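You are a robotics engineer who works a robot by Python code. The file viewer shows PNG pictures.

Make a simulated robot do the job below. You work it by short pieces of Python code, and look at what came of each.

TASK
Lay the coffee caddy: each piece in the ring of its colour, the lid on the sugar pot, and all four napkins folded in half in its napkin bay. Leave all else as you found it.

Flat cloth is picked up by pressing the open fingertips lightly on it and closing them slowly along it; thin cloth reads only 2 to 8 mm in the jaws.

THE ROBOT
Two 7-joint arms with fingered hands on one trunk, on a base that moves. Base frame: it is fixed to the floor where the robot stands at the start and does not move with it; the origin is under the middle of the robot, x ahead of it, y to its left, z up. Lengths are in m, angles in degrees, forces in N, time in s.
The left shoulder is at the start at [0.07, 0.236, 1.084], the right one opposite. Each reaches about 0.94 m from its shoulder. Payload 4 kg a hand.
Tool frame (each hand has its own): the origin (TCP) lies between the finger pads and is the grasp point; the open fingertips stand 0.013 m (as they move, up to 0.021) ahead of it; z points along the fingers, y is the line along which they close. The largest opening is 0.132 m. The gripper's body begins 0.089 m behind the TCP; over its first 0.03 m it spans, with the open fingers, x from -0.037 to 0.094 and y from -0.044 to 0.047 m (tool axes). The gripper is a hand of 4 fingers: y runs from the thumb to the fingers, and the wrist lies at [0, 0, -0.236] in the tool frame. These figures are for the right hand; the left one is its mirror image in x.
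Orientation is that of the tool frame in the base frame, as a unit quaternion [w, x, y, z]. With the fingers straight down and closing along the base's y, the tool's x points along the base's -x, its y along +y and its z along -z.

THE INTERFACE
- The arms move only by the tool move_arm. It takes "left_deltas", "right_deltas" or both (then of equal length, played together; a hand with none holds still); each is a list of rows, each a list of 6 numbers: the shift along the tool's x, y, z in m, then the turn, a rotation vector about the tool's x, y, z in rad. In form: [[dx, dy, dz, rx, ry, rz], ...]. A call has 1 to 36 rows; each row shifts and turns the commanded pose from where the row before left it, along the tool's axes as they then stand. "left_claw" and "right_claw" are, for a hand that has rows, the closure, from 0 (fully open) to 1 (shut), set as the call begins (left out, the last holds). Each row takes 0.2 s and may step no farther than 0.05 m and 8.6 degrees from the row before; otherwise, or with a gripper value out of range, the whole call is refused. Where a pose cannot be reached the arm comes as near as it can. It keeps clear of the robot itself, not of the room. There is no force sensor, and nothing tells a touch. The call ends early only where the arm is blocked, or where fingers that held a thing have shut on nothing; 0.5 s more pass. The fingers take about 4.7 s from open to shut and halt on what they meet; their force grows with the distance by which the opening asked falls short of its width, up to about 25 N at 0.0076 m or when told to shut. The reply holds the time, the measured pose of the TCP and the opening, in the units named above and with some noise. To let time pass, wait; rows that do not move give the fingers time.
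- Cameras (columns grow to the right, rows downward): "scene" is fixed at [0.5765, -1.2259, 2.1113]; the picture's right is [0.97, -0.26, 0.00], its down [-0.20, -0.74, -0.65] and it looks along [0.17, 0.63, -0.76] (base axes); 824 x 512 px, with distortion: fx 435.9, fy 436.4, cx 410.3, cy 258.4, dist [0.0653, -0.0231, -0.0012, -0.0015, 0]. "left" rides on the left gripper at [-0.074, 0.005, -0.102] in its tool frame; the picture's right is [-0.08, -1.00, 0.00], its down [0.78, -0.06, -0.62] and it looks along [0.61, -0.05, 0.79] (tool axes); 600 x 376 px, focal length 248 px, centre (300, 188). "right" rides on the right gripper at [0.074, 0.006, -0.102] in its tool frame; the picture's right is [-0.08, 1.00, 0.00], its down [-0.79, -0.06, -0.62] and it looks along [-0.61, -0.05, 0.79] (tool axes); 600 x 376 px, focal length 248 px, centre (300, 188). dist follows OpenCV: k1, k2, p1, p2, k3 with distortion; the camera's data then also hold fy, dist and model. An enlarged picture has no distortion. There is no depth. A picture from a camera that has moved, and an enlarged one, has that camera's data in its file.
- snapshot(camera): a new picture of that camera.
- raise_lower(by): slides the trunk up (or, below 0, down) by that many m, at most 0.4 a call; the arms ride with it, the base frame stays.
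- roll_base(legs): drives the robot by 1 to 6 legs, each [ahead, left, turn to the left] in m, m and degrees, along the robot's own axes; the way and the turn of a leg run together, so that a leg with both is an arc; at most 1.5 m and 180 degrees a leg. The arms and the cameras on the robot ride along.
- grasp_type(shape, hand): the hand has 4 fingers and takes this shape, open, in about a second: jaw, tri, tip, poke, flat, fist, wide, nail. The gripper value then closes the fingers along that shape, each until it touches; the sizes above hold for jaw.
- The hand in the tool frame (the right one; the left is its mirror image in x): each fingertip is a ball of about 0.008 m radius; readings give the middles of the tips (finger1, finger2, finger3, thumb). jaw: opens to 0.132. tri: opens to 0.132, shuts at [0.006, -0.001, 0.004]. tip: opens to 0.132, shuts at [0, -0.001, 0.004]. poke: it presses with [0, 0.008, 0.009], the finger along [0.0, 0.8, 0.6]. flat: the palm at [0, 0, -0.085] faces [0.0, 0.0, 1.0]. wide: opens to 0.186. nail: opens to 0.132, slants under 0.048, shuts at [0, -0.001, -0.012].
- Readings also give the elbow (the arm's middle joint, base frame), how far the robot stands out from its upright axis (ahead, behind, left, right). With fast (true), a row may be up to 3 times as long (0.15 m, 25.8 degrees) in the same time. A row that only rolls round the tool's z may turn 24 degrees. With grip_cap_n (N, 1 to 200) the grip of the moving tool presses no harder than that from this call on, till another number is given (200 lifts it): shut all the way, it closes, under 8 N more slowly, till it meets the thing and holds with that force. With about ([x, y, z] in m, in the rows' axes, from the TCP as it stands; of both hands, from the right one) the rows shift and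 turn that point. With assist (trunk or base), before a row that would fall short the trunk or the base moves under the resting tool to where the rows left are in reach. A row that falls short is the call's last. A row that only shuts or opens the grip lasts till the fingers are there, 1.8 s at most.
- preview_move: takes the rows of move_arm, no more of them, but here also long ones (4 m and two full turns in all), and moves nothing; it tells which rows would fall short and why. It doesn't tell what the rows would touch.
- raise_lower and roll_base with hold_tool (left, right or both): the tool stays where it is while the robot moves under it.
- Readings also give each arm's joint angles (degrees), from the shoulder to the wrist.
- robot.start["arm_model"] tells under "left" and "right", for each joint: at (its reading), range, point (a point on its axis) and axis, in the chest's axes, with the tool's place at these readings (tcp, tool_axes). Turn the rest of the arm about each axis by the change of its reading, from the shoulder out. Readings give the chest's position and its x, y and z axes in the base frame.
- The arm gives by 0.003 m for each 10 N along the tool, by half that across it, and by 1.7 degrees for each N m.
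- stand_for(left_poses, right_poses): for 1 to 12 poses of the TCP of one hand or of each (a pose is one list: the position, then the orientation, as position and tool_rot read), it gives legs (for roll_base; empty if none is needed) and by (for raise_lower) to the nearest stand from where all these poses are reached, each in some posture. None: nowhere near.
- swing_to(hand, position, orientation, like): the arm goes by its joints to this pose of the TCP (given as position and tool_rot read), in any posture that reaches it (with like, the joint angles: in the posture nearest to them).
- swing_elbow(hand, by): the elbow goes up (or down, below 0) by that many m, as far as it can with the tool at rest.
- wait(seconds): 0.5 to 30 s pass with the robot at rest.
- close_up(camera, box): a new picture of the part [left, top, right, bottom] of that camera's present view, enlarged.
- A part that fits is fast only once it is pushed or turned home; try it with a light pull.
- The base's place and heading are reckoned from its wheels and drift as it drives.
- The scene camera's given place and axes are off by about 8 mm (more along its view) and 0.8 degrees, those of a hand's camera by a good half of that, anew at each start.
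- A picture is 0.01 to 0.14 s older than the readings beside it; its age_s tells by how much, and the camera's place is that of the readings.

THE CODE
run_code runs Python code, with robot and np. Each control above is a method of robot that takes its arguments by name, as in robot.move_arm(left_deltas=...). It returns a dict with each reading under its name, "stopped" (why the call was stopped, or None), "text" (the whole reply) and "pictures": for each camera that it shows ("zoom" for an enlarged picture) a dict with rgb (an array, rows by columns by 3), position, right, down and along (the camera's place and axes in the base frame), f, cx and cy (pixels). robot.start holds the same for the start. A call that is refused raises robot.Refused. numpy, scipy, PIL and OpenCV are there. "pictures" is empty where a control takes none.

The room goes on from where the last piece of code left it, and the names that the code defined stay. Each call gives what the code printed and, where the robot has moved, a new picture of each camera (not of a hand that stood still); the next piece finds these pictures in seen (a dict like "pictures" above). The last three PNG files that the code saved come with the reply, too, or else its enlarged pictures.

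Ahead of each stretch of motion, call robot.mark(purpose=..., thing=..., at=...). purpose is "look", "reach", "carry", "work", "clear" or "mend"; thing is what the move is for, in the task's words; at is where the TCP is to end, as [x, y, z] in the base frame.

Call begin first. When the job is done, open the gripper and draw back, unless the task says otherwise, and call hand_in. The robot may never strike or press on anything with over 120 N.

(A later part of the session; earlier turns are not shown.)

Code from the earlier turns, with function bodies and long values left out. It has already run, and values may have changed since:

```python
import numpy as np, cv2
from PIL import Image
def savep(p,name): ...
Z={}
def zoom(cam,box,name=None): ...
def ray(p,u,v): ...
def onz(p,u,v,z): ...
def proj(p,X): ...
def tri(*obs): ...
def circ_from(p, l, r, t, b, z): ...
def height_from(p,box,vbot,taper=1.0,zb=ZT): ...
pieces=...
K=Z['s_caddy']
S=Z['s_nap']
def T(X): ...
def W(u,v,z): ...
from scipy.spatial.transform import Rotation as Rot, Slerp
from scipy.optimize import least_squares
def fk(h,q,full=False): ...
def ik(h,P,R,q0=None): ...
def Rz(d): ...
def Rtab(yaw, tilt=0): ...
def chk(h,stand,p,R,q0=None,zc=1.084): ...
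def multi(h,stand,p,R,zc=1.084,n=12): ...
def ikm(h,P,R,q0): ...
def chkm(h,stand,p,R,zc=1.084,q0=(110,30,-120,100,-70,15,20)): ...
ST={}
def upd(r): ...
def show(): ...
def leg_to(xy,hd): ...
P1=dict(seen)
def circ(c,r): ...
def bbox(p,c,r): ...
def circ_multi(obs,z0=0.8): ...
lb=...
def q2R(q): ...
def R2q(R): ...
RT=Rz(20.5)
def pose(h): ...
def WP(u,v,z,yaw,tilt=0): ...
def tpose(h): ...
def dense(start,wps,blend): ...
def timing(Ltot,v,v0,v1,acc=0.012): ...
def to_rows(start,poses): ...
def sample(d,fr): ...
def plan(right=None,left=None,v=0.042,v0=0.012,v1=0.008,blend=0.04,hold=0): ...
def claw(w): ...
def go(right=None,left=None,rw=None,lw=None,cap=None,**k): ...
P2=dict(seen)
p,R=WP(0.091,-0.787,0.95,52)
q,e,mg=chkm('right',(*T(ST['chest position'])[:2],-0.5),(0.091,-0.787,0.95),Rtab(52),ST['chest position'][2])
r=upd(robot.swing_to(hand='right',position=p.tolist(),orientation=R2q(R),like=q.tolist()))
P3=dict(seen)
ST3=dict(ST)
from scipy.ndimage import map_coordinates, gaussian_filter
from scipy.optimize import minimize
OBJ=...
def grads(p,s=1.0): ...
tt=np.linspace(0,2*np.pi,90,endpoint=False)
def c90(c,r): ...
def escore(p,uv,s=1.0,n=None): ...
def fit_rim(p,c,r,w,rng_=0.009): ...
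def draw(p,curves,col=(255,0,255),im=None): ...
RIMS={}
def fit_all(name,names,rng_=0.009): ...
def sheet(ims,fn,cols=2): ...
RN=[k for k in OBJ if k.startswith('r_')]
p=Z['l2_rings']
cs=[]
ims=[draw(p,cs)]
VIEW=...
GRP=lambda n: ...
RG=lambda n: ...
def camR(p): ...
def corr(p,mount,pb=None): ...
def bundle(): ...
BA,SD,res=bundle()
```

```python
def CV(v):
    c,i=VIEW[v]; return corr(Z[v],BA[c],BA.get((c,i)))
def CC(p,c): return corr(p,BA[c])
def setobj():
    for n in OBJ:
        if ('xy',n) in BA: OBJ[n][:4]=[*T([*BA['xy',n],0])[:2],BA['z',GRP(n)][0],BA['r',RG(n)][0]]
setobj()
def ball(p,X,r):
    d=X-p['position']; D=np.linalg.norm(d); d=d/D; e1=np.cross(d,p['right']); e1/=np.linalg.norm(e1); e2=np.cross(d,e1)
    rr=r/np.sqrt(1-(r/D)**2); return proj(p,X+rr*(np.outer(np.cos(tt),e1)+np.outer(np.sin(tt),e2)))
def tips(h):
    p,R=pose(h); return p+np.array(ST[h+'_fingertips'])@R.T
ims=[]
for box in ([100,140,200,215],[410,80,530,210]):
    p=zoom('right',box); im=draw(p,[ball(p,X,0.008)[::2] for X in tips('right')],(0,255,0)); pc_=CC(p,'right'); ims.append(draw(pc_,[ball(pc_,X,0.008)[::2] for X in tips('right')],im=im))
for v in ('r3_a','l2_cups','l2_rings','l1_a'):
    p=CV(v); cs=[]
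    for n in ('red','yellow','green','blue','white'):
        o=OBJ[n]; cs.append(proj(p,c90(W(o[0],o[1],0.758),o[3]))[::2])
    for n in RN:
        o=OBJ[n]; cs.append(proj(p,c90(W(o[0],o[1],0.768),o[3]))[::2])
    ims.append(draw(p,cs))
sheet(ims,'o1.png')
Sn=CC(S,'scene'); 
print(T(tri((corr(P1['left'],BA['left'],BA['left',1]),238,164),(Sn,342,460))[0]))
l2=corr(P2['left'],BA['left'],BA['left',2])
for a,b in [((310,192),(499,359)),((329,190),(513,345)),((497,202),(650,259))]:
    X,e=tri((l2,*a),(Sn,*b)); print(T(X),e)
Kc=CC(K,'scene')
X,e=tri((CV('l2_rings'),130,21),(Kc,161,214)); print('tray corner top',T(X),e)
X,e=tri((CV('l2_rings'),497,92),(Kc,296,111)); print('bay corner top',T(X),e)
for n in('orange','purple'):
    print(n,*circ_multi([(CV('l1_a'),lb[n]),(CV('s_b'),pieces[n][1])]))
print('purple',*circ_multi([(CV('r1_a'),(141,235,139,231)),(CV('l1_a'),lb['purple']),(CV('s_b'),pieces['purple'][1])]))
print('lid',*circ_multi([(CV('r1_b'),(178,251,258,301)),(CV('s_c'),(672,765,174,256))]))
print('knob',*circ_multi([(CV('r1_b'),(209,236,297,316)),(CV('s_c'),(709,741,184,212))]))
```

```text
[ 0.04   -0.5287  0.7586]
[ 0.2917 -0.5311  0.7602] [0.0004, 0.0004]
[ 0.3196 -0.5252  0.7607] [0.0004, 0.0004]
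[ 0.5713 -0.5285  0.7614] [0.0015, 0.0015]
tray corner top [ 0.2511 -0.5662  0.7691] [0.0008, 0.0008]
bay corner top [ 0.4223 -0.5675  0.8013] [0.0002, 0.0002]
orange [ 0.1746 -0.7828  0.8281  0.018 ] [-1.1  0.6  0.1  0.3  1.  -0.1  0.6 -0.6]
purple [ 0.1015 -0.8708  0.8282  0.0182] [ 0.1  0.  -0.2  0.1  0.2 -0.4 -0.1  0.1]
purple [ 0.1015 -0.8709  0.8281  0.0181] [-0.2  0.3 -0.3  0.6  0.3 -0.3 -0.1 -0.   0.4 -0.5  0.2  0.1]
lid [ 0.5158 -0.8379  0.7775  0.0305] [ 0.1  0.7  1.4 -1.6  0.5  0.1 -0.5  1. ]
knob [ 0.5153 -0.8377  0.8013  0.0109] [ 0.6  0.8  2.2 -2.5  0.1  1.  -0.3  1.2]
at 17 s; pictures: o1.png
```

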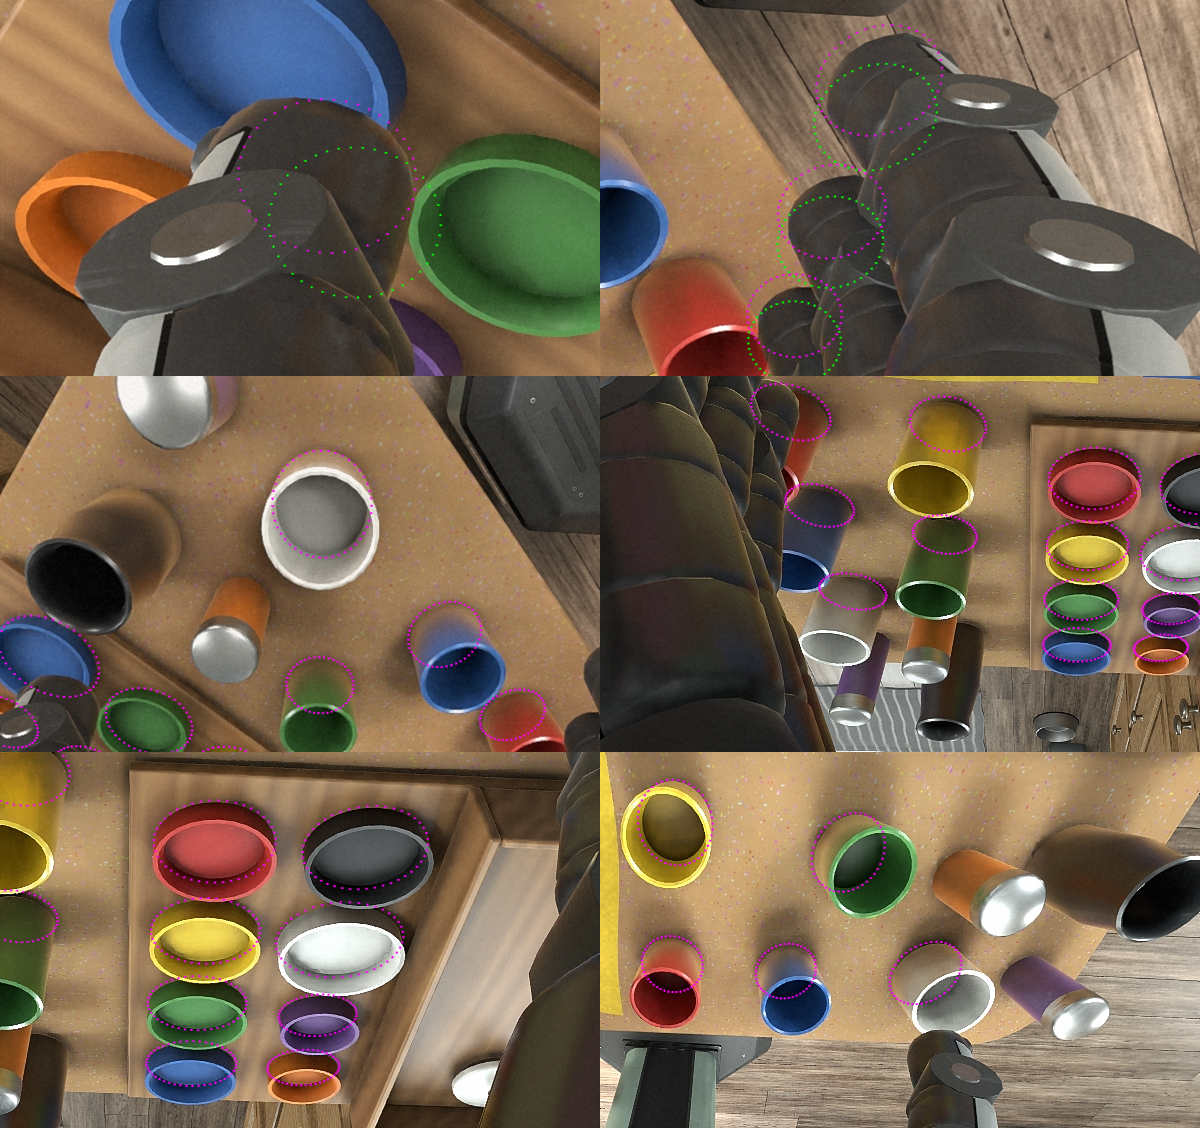

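```python
ZT=0.759; ZTRAY=0.769
OBJ['orange']=[0.1746,-0.7828,0.828,0.018,0.002]; OBJ['purple']=[0.1015,-0.8709,0.828,0.018,0.002]
o=OBJ['white']
robot.mark(purpose='reach',thing='white sugar pot',at=W(o[0],o[1],0.795).tolist())
r=go(right=[WP(o[0],o[1],0.862,52)],rw=0.078,v=0.012)
print(ST['right_fingertips'])
Z['r4']=r['pictures']['right']; VIEW['r4']=('right',4)
zoom('left',[130,230,300,376],'l4_hand')
```

```text
right n 8 [ 0.096  -0.7896  0.8624] yaw 51.8 z [ 0.005 -0.005 -1.   ] err mm [-0.   0.1  0.4] w 0.078 q [119.0, 52.0, -128.0, 129.0, -68.0, 4.0, 20.0]
[[0.0226, 0.0465, 0.0039], [0.0002, 0.0454, 0.0049], [-0.0234, 0.0464, 0.0053], [0.0, -0.0492, 0.0026]]
Traceback (most recent call last):
  File "code20", line 8, in <module>
    Z['r4']=r['pictures']['right']; VIEW['r4']=('right',4)
            ~~~~~~~~~~~~~^^^^^^^^^
KeyError: 'right'
at 19 s; pictures: scene, right
```

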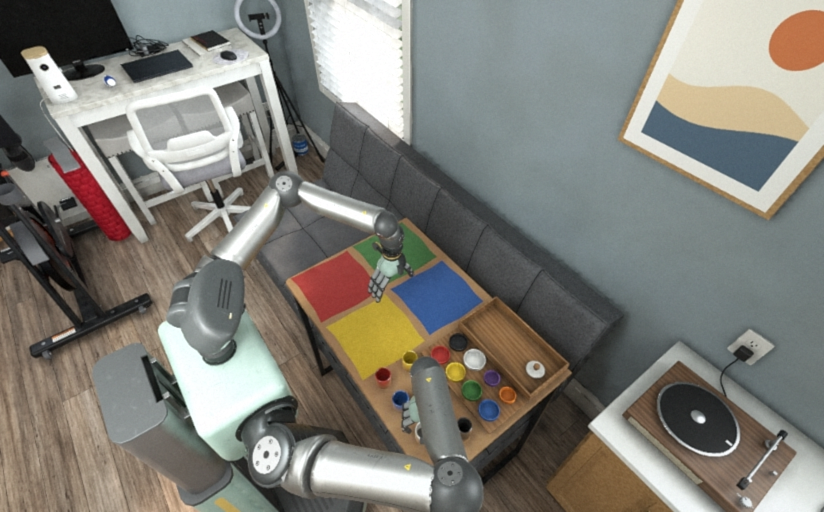

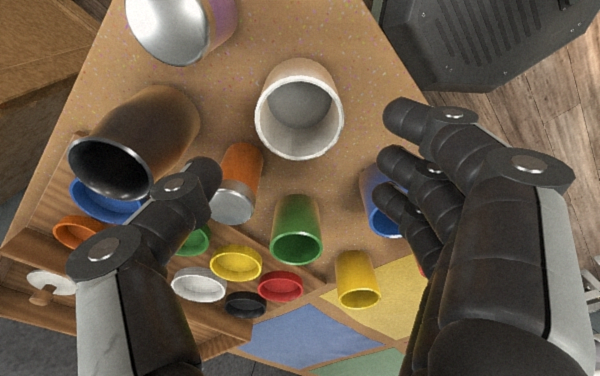

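```python
def snap(c): return robot.snapshot(camera=c)['pictures'][c]
Z['r4']=seen['right']; VIEW['r4']=('right',4)
def tool_plane(p,uv,x,h='right',ps=None):
    P,R=ps or pose(h); o,d=ray(p,*uv); o=R.T@(o-P); d=R.T@d; return o+d*(x-o[0])/d[0]
p=CC(Z['r4'],'right')
for n,uv,x in [('f DIP',(453,114),0.0335),('f PIP',(528,163),0.0345),('t DIP',(174,187),0.0105),('t PIP',(103,250),0.0115),('f DIP edge',(478,116),0.0335),('f PIP edge',(574,173),0.0345),('t DIP edge',(148,195),0.0105),('t PIP edge',(66,265),0.0115)]: print(n,tool_plane(p,uv,x))
p=CC(Z['r3_a'],'right'); p3=CC(P3['right'],'right'); ps=(np.array(ST3['right_position']),q2R(ST3['right_tool_rot']))
for n,uv,x in [('f DIP',(496,114),0.0335),('f PIP',(530,164),0.0345),('t DIP',(127,190),0.0105),('t PIP',(117,243),0.0115)]: print('open',n,tool_plane(p3,uv,x,ps=ps))
im=fit_all('r4',['white','black','green','yellow','r_yellow','r_red','r_white'],0.008)
zl=zoom('left',[130,230,300,376],'l4_hand')
sheet([im,zl['rgb']],'o1.png')
```

```text
f DIP [ 0.0335  0.0544 -0.0229]
f PIP [ 0.0345  0.0561 -0.0544]
t DIP [ 0.0105 -0.0503 -0.0229]
t PIP [ 0.0115 -0.0598 -0.0545]
f DIP edge [ 0.0335  0.0609 -0.0258]
f PIP edge [ 0.0345  0.0624 -0.0591]
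t DIP edge [ 0.0105 -0.0593 -0.0271]
t PIP edge [ 0.0115 -0.0681 -0.0594]
open f DIP [ 0.0335  0.0664 -0.0256]
open f PIP [ 0.0345  0.0559 -0.0549]
open t DIP [ 0.0105 -0.0703 -0.0228]
open t PIP [ 0.0115 -0.0567 -0.0518]
r4 white [ 0.0923 -0.7957] r 0.0298 sc 5.6
r4 black [ 0.1842 -0.8583] r 0.0221 sc 4.7
r4 green [ 0.1793 -0.7056] r 0.0258 sc 5.3
r4 yellow [ 0.1875 -0.5865] r 0.0230 sc 5.3
r4 r_yellow [ 0.2916 -0.6973] r 0.0338 sc 4.9
r4 r_red [ 0.29   -0.6232] r 0.0338 sc 4.2
r4 r_white [ 0.3719 -0.7011] r 0.0390 sc 6.5
at 19 s; pictures: l4_hand.png, o1.png
```

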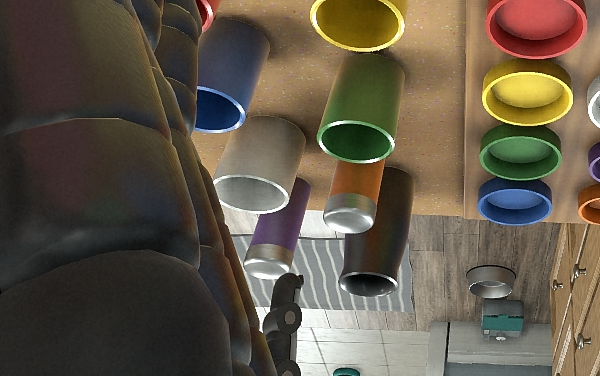

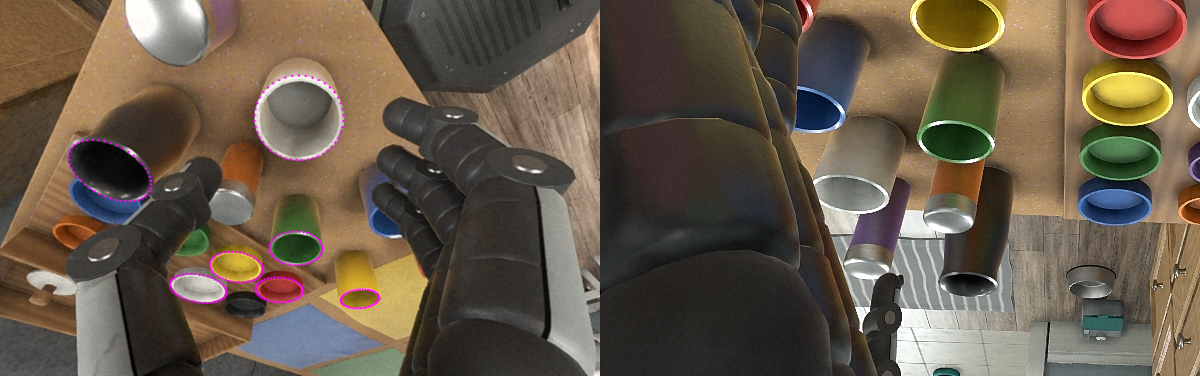

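```python
RIMS.pop(('r4','yellow'))
BA,SD,res=bundle(); setobj(); print('rms',np.sqrt((res**2).mean(0))*0.4,BA['right'],BA['right',4],BA['z','cup'],BA['z','ring'])
def local(n,cam='right',box=None,rng_=0.006,c=None,name=None):
    """fit rim of object n in a fresh enlarged picture; returns table xy at its known height"""
    o=OBJ[n]; X=W(*o[:3]) if c is None else c
    p0=CC(snap(cam),cam); b=bbox(p0,X,o[3]); m=0.35*(b[1]-b[0])+8
    box=[int(max(0,b[0]-m)),int(max(0,b[2]-m)),int(min(p0['rgb'].shape[1],b[1]+m)),int(min(p0['rgb'].shape[0],b[3]+m))]
    p=CC(zoom(cam,box),cam); f=fit_rim(p,X,o[3],o[4],rng_)
    Y=T(onz(p,*f['uv'],X[2])); Y2=T(p['position']+(f['c']-p['position'])*o[3]/f['r'])
    print(n,cam,'at z',Y,'by size',Y2,'sc %.1f'%f['score'])
    return Y,Y2,draw(p,[f['curves'][0][::2]])
Y,Y2,im=local('white'); print(OBJ['white'])
def grip(h='right',w=0.0,cap=8,n=2):
    r=upd(robot.move_arm(**{h+'_deltas':[[0.]*6]*n,h+'_claw':claw(w),'grip_cap_n':cap}))
    print(h,'w',ST[h+'_width'],ST[h+'_fingertips'],*tpose(h),'t',ST['t']); return r
def at(Y,z,yaw,off=(0,-0.001)):
    R=RT@Rtab(yaw); return (W(Y[0],Y[1],z)-R@np.array([off[0],off[1],0]),R)
if np.linalg.norm(Y[:2]-OBJ['white'][:2])<0.004:
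    go(right=[at(Y,0.795,52)],v=0.018)
    grip(w=0.04,cap=8,n=1)
```

```text
rms [0.4353 0.2407 0.43  ] [ 0.0003  0.0035  0.003  -0.0114  0.0049  0.0029] [ 0.0006  0.0006 -0.0015 -0.0002  0.001  -0.0027] [0.8154] [0.7816]
white right at z [ 0.0957 -0.7898  0.8094] by size [ 0.095  -0.7906  0.8118] sc 5.3
[np.float64(0.09607431720043298), np.float64(-0.7899844058776251), np.float64(0.8093942398909324), np.float64(0.028983198933480652), 0.003]
right n 5 [ 0.0948 -0.7899  0.7948] yaw 51.9 z [ 0.001 -0.004 -1.   ] err mm [-0.2 -0.7 -0.2] w 0.078 q [105.0, 52.0, -124.0, 125.0, -67.0, -5.0, 16.0]
right w 0.0413 [[0.0221, 0.0307, 0.0044], [0.0003, 0.0282, 0.0046], [-0.0243, 0.0282, 0.005], [-0.0003, -0.028, 0.0031]] [ 0.0947 -0.7897  0.7951] yaw 51.9 z [ 0.001 -0.004 -1.   ] t 22.5
at 22 s; pictures: scene, right, 034_zoom.png
```

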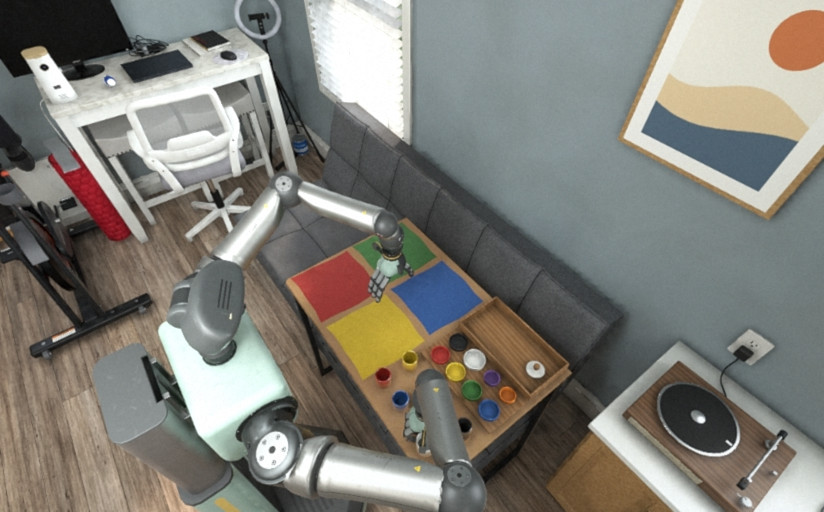

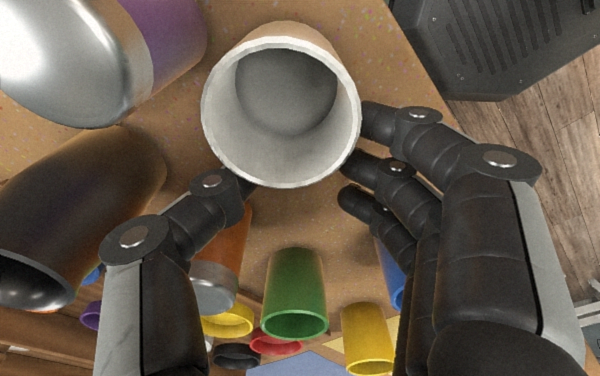

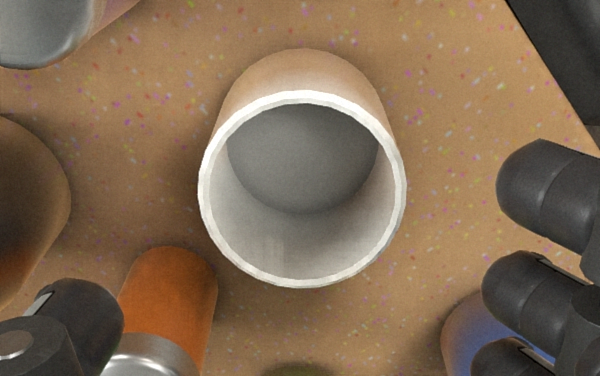

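```python
p=CC(seen['right'],'right')
def toT(X,h='right'): P,R=pose(h); return R.T@(X-P)
c,res_=circ_multi([(p,(201,362,36,189))],z0=0.8094)
for z in (0.8094,):
    q,e=circ_from(p,201,362,36,189,z); print(T([q[0],q[1],z]),q[2],e,toT(np.array([q[0],q[1],z])))
im=draw(p,[ball(p,X,0.008)[::3] for X in tips('right')]+[proj(p,c90(W(*OBJ[n][:3]),OBJ[n][3]))[::2] for n in('white','green','black','orange','purple')]+[proj(p,c90(W(q_[0],q_[1],ZT),0.029))[::2] for q_ in [T([q[0],q[1],0])]])
zl=zoom('left',[130,230,300,376]); pl=corr(zl,BA['left'],BA['left',2])
im2=draw(pl,[ball(pl,X,0.008)[::6] for X in tips('right')]+[proj(pl,c90(W(*OBJ[n][:3]),OBJ[n][3]))[::2] for n in('white','green','black','orange','purple')])
sheet([im,im2],'o1.png')
```

```text
[ 0.0798 -0.8148  0.8094] 0.029874312242742562 [ 0. -0. -0.  0.] [ 0.029  -0.0039 -0.0142]
at 22 s; pictures: o1.png
```

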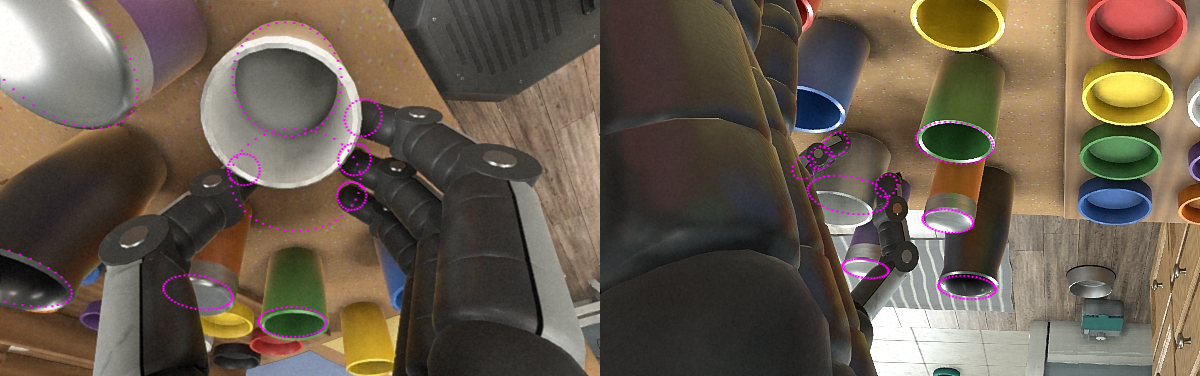

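```python
r=robot.snapshot(camera='right'); print(r['text']); print(r.keys())
zoom('right',[180,10,450,240],'r5')
zoom('left',[170,270,260,360],'l5')
```

```text
taken
dict_keys(['stopped', 'text', 'taken', 'pictures'])
at 22 s; pictures: r5.png, l5.png
```

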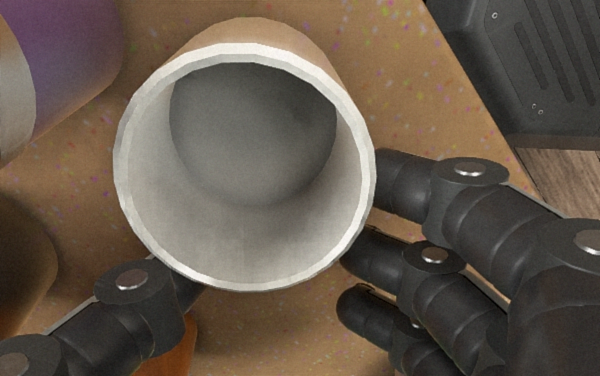

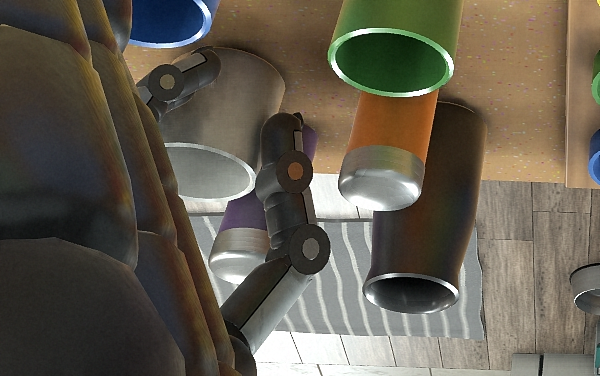

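```python
OBJ['white'][:2]=[0.0798,-0.8148]
Y,Y2,im=local('white',rng_=0.004)
for k in [k for k in RIMS if k[1]=='white']: pass
robot.mark(purpose='mend',thing='white sugar pot',at=at(Y,0.804,52,(0.005,-0.001))[0].tolist())
grip(w=0.074,cap=5,n=1)
go(right=[at(Y,0.804,52,(0.005,-0.001))],v=0.012)
OBJ['white'][:2]=Y[:2]
Y,Y2,im2=local('white',rng_=0.005); print('in tool',toT(W(*Y)))
grip(w=0.056,cap=5,n=1)
Y,Y2,im3=local('white',rng_=0.012); print('in tool',toT(W(*Y)))
sheet([im2,im3],'o1.png')
```

```text
white right at z [ 0.0799 -0.8149  0.8094] by size [ 0.079  -0.8157  0.8119] sc 5.3
right w 0.0725 [[0.0227, 0.0439, 0.0045], [0.0008, 0.0457, 0.005], [-0.0225, 0.0445, 0.0052], [-0.0009, -0.0467, 0.0026]] [ 0.0947 -0.7898  0.795 ] yaw 51.9 z [ 0.001 -0.004 -1.   ] t 23.6
right n 3 [ 0.0822 -0.8099  0.8042] yaw 51.8 z [-0.007  0.002 -1.   ] err mm [-0.   0.5  0.2] w 0.0725 q [107.0, 58.0, -124.0, 127.0, -68.0, -4.0, 13.0]
white right at z [ 0.0828 -0.8157  0.8094] by size [ 0.0812 -0.8173  0.8127] sc 4.5
in tool [ 0.0042 -0.004  -0.0052]
right w 0.0558 [[0.0231, 0.0362, 0.0056], [0.0, 0.0361, 0.0054], [-0.0228, 0.0361, 0.0045], [-0.0002, -0.0378, 0.0035]] [ 0.0822 -0.8096  0.8042] yaw 51.8 z [-0.009  0.004 -1.   ] t 26.0
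white right at z [ 0.0783 -0.8136  0.8094] by size [ 0.0771 -0.8149  0.812 ] sc 4.4
in tool [ 0.0055  0.0007 -0.0052]
at 26 s; pictures: scene, right, o1.png
```

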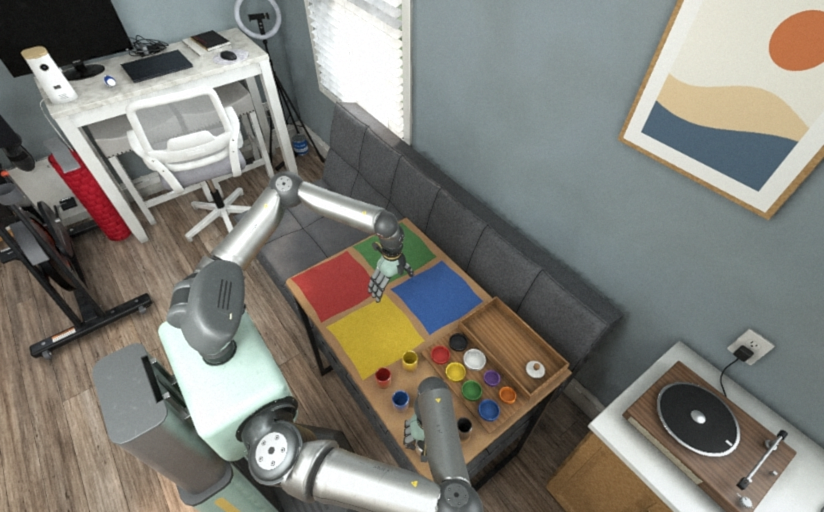

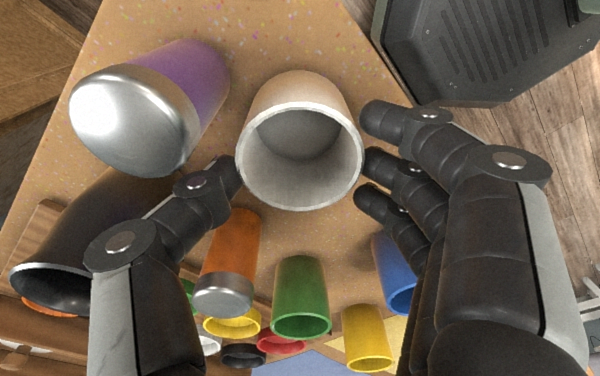

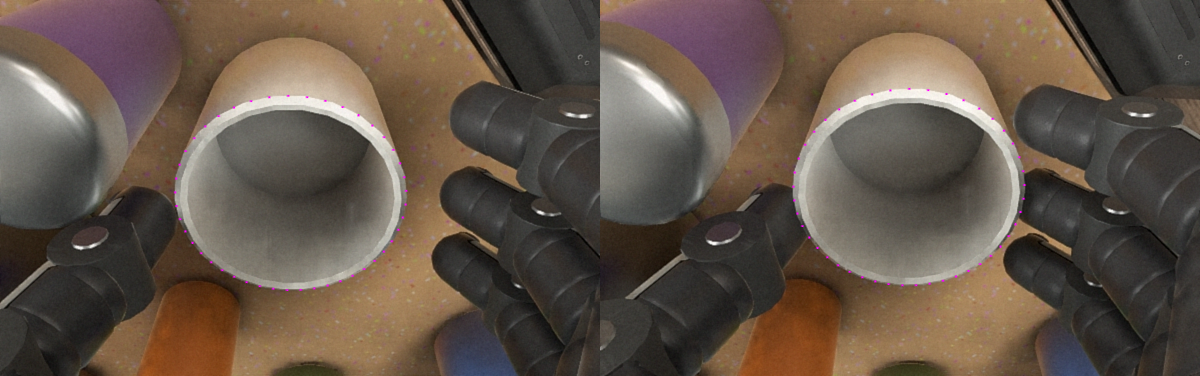

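```python
OBJ['white'][:2]=Y[:2]
grip(w=0.050,cap=5,n=1)
Y,Y2,im3=local('white',rng_=0.012); print('in tool',toT(W(*Y)))
sheet([im3],'o1.png')
```

```text
right w 0.0503 [[0.0229, 0.0318, 0.0044], [0.0, 0.035, 0.0055], [-0.0233, 0.0314, 0.0053], [0.0003, -0.0344, 0.0031]] [ 0.0823 -0.8097  0.8041] yaw 51.8 z [-0.009  0.002 -1.   ] t 26.9
white right at z [ 0.0779 -0.8135  0.8094] by size [ 0.0769 -0.8146  0.8117] sc 4.6
in tool [ 0.0057  0.0012 -0.0053]
at 27 s; pictures: scene, right, o1.png
```

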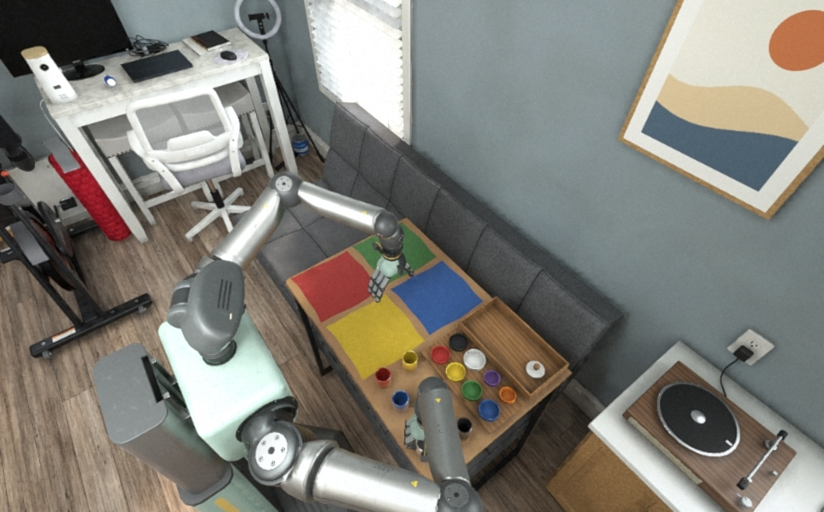

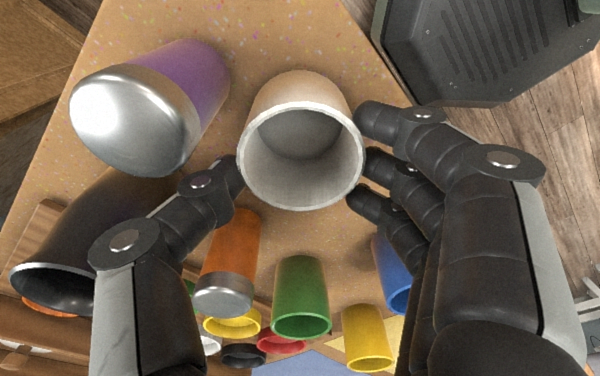

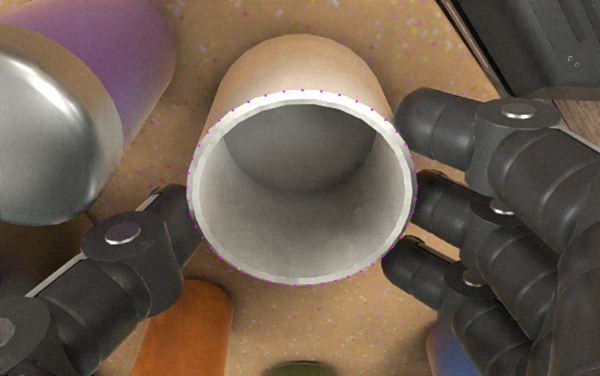

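```python
HELD=toT(W(*Y))
def held(n,rng_=0.006):
    global HELD
    P,R=pose('right'); Y,Y2,im=local(n,c=P+R@HELD,rng_=rng_); a,b=toT(W(*Y)),toT(W(*Y2)); print('  in tool',a,'by size',b); return a,b,im
robot.mark(purpose='carry',thing='white sugar pot',at=W(*OBJ['r_white'][:2],0.815).tolist())
p,R=pose('right')
go(right=[(p+[0,0,0.035],R)],v=0.012,v0=0.005)
a,b,im=held('white')
zl=zoom('left',[170,270,260,360])
sheet([im,zl['rgb']],'o1.png')
```

```text
right n 4 [ 0.0813 -0.8103  0.8392] yaw 51.8 z [-0.007  0.002 -1.   ] err mm [-1.1 -0.6  0.1] w 0.0499 q [111.0, 59.0, -122.0, 129.0, -73.0, 0.0, 15.0]
white right at z [ 0.0766 -0.815   0.8445] by size [ 0.0758 -0.8159  0.8464] sc 3.9
  in tool [ 0.0066  0.0008 -0.0053] by size [ 0.0079  0.0009 -0.0072]
at 28 s; pictures: scene, right, o1.png
```

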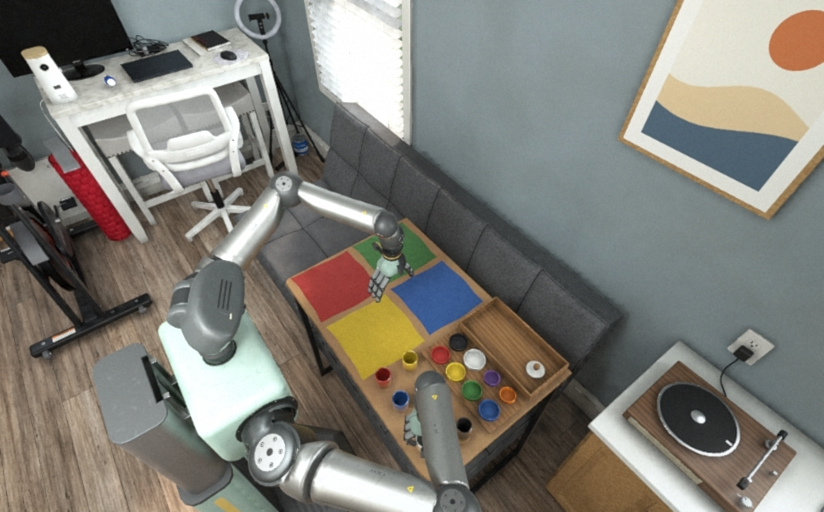

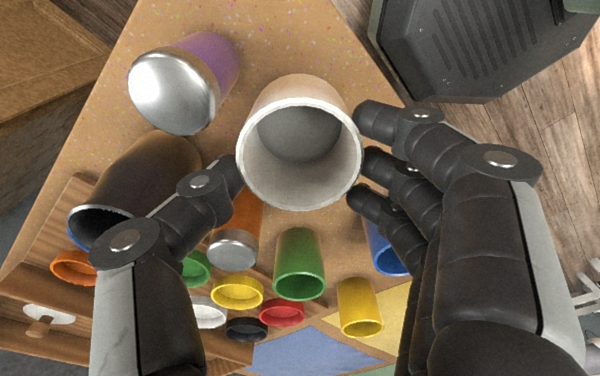

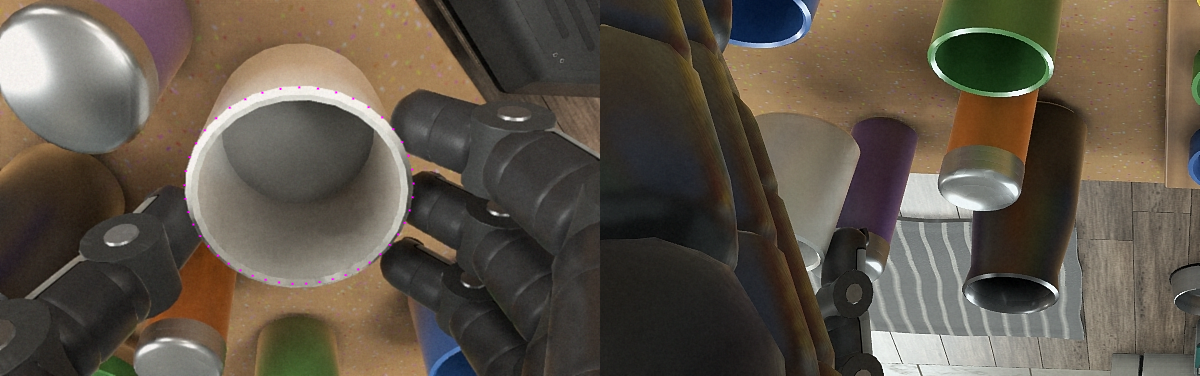

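```python
o=OBJ['r_white']; print(o)
p,R=pose('right'); u,v,_=T(p)
off=(0.0045,0.0008)
go(right=[WP(u,v,0.90,52),at((o[0]-0.015,o[1]-0.005),0.90,27,off),at(o,0.836,25,off)],v=0.035,v0=0.012,v1=0.006,blend=0.035)
a,b,im=held('white')
zl=zoom('left',[290,220,400,330],'l6')
sheet([im,zl['rgb']],'o1.png')
```

```text
[np.float64(0.37709057511535915), np.float64(-0.6952921349684039), np.float64(0.7815625543422262), np.float64(0.03766511581534561), 0.0025]
right n 16 [ 0.3817 -0.6926  0.8376] yaw 25.3 z [ 0.004  0.002 -1.   ] err mm [0.2 1.5 1.6] w 0.0507 q [98.0, 7.0, -125.0, 44.0, -70.0, 30.0, 15.0]
white right at z [ 0.3771 -0.6941  0.8428] by size [ 0.3764 -0.6943  0.8439] sc 3.8
  in tool [ 0.0048  0.0007 -0.0053] by size [ 0.0055  0.0008 -0.0064]
at 33 s; pictures: scene, right, l6.png, o1.png
```

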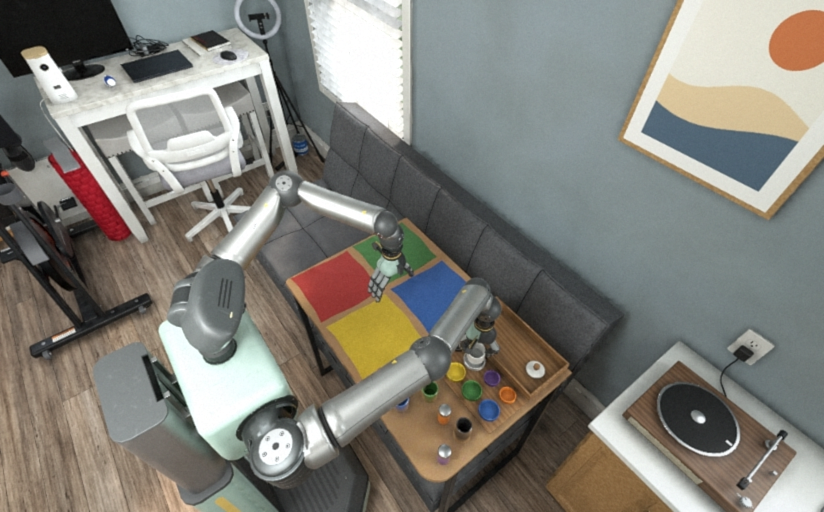

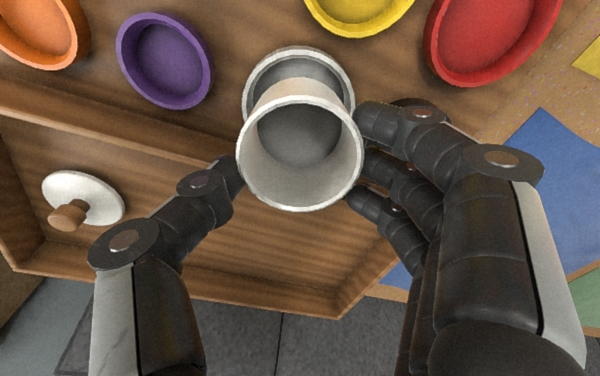

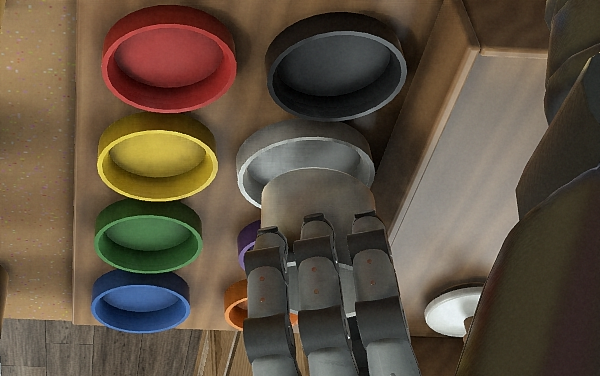

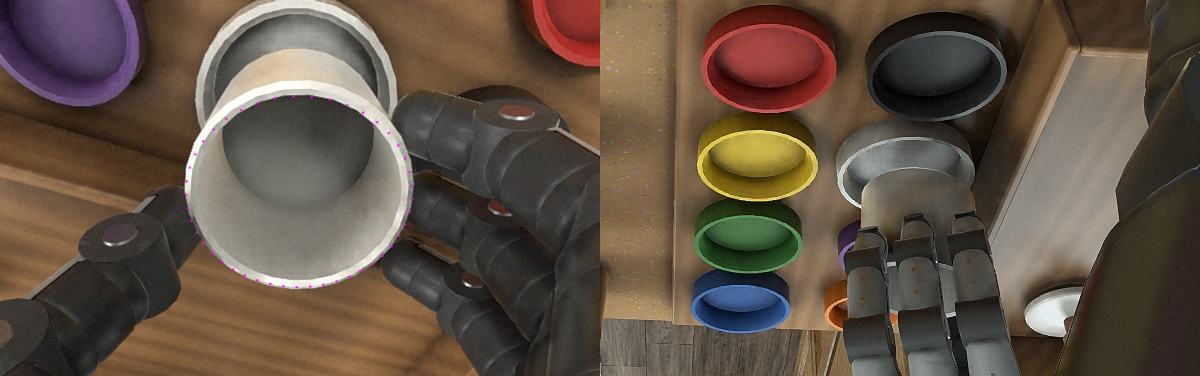

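```python
def fit_arc(p,c,radii,half=65,rng_=0.007,center_dir=None,s=1.0):
    """horizontal circle(s) at fixed height, only the arc facing the camera"""
    c=np.array(c,float); d=p['position']-c; a0=np.arctan2(d[1],d[0]) if center_dir is None else center_dir
    aa=a0+np.radians(np.linspace(-half,half,41))
    def cur(x): return np.array([proj(p,np.stack([c[0]+x[0]+r*np.cos(aa),c[1]+x[1]+r*np.sin(aa),c[2]+0*aa],1)) for r in radii])
    c0=cur([0,0]); j1=(cur([1e-3,0])-c0)/1e-3; j2=(cur([0,1e-3])-c0)/1e-3
    dd=np.gradient(c0,axis=1); n=np.stack([dd[...,1],-dd[...,0]],-1); n/=np.linalg.norm(n,axis=-1,keepdims=True)
    g=np.arange(-rng_,rng_+1e-9,0.00025); G=np.array([(a,b) for a in g for b in g])
    uv=c0+G[:,0,None,None,None]*j1+G[:,1,None,None,None]*j2
    sc=escore(p,uv,s,n).mean(1); x=G[sc.argmax()]
    return c+[x[0],x[1],0],sc.max(),cur(x)
HT={'white':0.050,'red':0.056,'yellow':0.056,'green':0.056,'blue':0.056,'black':0.086,'purple':0.069,'orange':0.069}
def over_ring(n,rb=None,zb=None,rng_=0.006):
    P,R=pose('right'); o=OBJ['r_'+n]; rb=rb or OBJ[n][3]
    p=CC(zoom('right',[200,0,400,220]),'right')
    base=P+R@(HELD+[0,0,HT[n]])
    cb,s1,c1=fit_arc(p,base,[rb],half=60,rng_=rng_)
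    cr,s2,c2=fit_arc(p,W(*o[:3]),[o[3],o[3]-0.003],half=85,rng_=0.006)
    print(n,'foot',T(cb),'%.1f'%s1,'in tool',toT(cb),'ring',T(cr),'%.1f'%s2,'map',np.array(o[:2]),'ring-foot mm',((T(cr)-T(cb))*1000).round(1))
    return cb,cr,draw(p,[*c1,c2[0]])
Z['r6']=seen['right']; VIEW['r6']=('right',6)
OBJ['r_white'][3]=0.0368
cb,cr,im=over_ring('white')
Y,Y2,im2=local('r_purple')
pl=corr(Z['l6'],BA['left'],BA['left',2]); o=OBJ['r_white']
im3=draw(pl,[proj(pl,c90(cb,0.029))[::2],proj(pl,c90(cr,o[3]))[::2]]+[ball(pl,X,0.008)[::6] for X in tips('right')])
ps=CC(zoom('scene',[440,320,510,390]),'scene')
im4=draw(ps,[proj(ps,c90(cb,0.029))[::2],proj(ps,c90(cr,o[3]))[::2]])
sheet([im,im2,im3,im4],'o1.png')
```

```text
white foot [ 0.3799 -0.6931  0.7928] 5.4 in tool [0.002  0.0003 0.0448] ring [ 0.3761 -0.6952  0.7816] 5.9 map [ 0.3771 -0.6953] ring-foot mm [ -3.8  -2.  -11.3]
r_purple right at z [ 0.3782 -0.778   0.7816] by size [ 0.3776 -0.7774  0.7831] sc 4.4
at 33 s; pictures: o1.png
```

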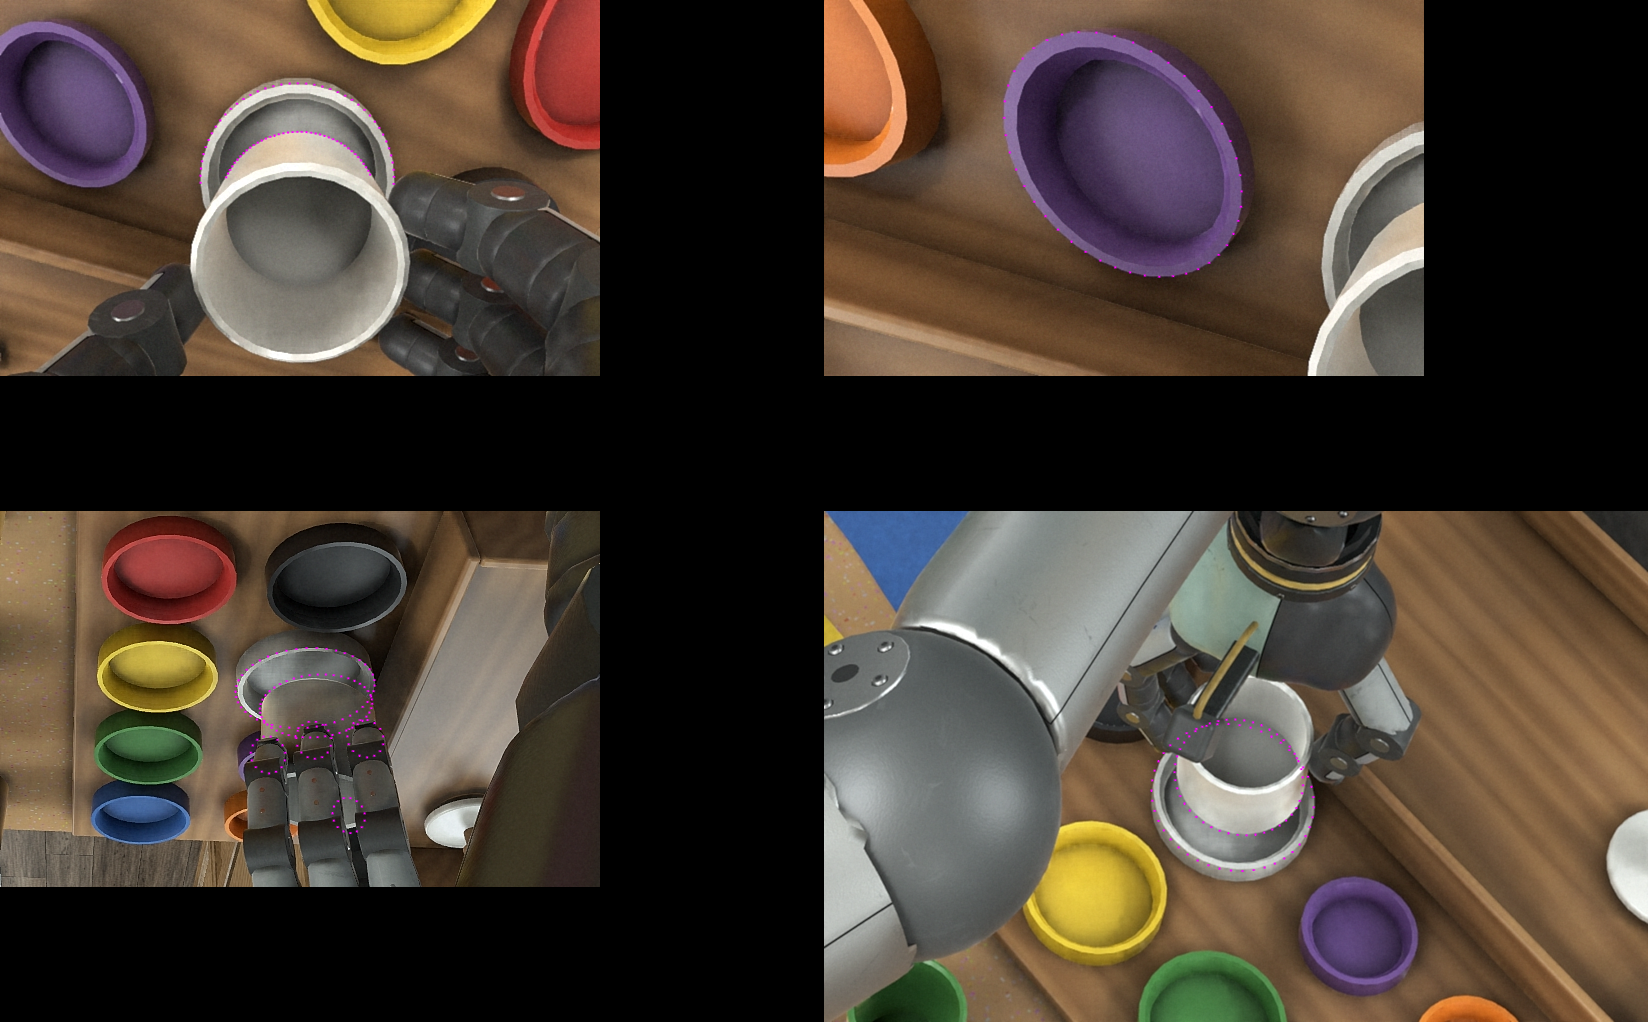

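```python
def setdown(cb,cr,zf=0.7695):
    P,R=pose('right'); d=cr-cb; d[2]=0
    a=P+d+[0,0,min(0,0.786-cb[2])]; b=P+d+[0,0,zf-cb[2]]
    return go(right=[(a,R),(b,R)],v=0.007,v0=0.006,v1=0.004,blend=0.003)
setdown(cb,cr)
a,b,im=held('white')
robot.mark(purpose='clear',thing='white sugar pot',at=pose('right')[0].tolist())
grip(w=0.070,cap=5,n=1)
P,R=pose('right'); OBJ['white'][:3]=[*T(cr)[:2],0.8195]
Y,Y2,im2=local('white')
zl=zoom('left',[290,220,400,330])
sheet([im,im2,zl['rgb']],'o1.png')
```

```text
right n 4 [ 0.3785 -0.6944  0.8148] yaw 25.4 z [ 0.006  0.002 -1.   ] err mm [0.6 0.2 0.5] w 0.0507 q [96.0, 7.0, -125.0, 45.0, -68.0, 28.0, 16.0]
white right at z [ 0.3734 -0.6964  0.82  ] by size [ 0.3704 -0.6975  0.8249] sc 4.3
  in tool [ 0.0054  0.0004 -0.0053] by size [ 0.0086  0.0007 -0.0102]
right w 0.0698 [[0.023, 0.0418, 0.0053], [-0.0001, 0.0431, 0.0058], [-0.0227, 0.042, 0.0051], [-0.0004, -0.0436, 0.0041]] [ 0.3777 -0.6949  0.8136] yaw 25.3 z [ 0.004  0.002 -1.   ] t 35.1
white right at z [ 0.3751 -0.6949  0.8195] by size [ 0.3743 -0.6952  0.8207] sc 5.3
at 35 s; pictures: scene, right, o1.png
```

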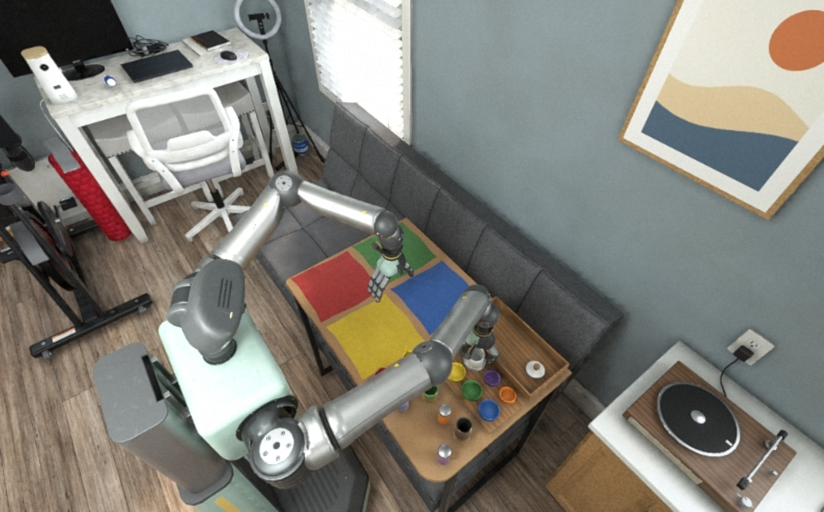

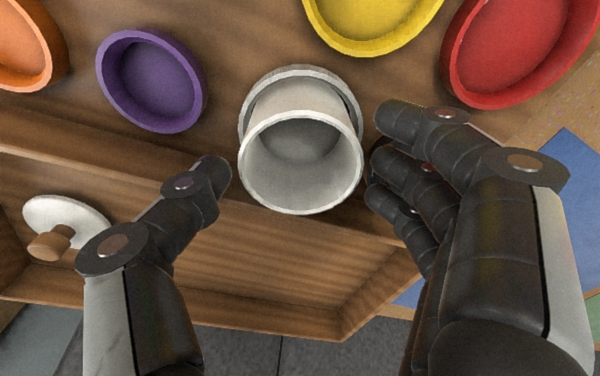

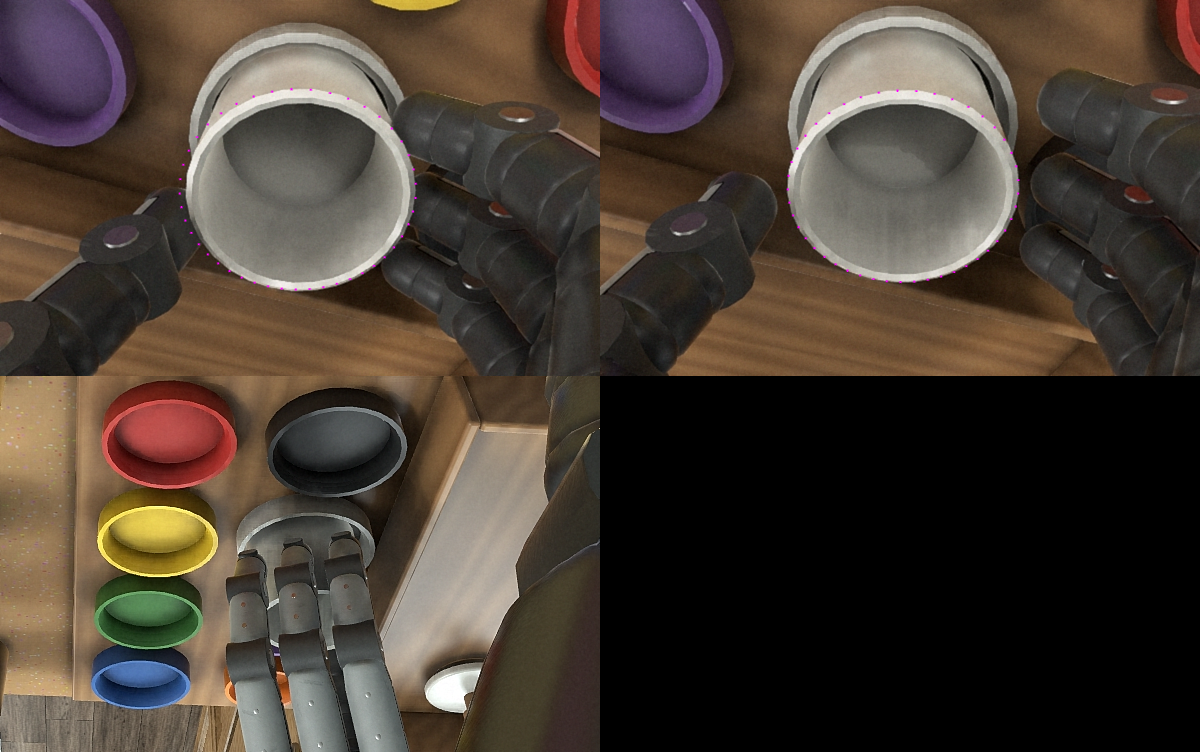

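```python
OBJ['white'][:3]=Y
OFF=(0.006,0.0)
def transit(n,yaw,zh,w,zup=0.885):
    o=OBJ[n]; P,R=pose('right'); u,v,_=T(P)
    robot.mark(purpose='reach',thing=NAME[n],at=at(o,o[2]-0.008,yaw,OFF)[0].tolist())
    return go(right=[(W(u,v,zup),R),at(o,zup,yaw,OFF),at(o,zh,yaw,OFF)],rw=w,v=0.042,v0=0.014,v1=0.008,blend=0.03)
NAME={'white':'white sugar pot','purple':'purple shaker','orange':'orange shaker','black':'black jug','red':'red cup','yellow':'yellow cup','green':'green cup','blue':'blue cup'}
transit('purple',60,0.862,None)
def shaker(n,rng_=0.006,c=None):
    o=OBJ[n]; X=W(o[0],o[1],ZT) if c is None else c
    p=CC(zoom('right',[200,0,400,220]),'right')
    cb,s1,c1=fit_arc(p,X,[0.018],half=65,rng_=rng_)
    ct,s2,c2=fit_arc(p,X+[0,0,0.066],[0.018],half=80,rng_=rng_,center_dir=np.arctan2(*(X-p['position'])[1::-1]))
    print(n,'foot',T(cb),'%.1f'%s1,'top',T(ct),'%.1f'%s2,'in tool',toT(cb),toT(ct))
    return cb,ct,draw(p,[*c1,*c2])
cb,ct,im=shaker('purple')
Y,Y2,im2=local('black')
sheet([im,im2],'o1.png')
```

```text
right n 14 [ 0.105  -0.8651  0.862 ] yaw 59.7 z [-0.001  0.002 -1.   ] err mm [0.5 0.6 0. ] w 0.0702 q [119.0, 64.0, -127.0, 123.0, -74.0, 4.0, -4.0]
purple foot [ 0.1021 -0.8701  0.759 ] 2.7 top [ 0.103  -0.8675  0.825 ] 4.1 in tool [ 0.0059 -0.0002  0.103 ] [0.0031 0.0004 0.037 ]
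black right at z [ 0.1873 -0.8508  0.8452] by size [ 0.1844 -0.8525  0.848 ] sc 2.4
at 39 s; pictures: scene, right, o1.png
```

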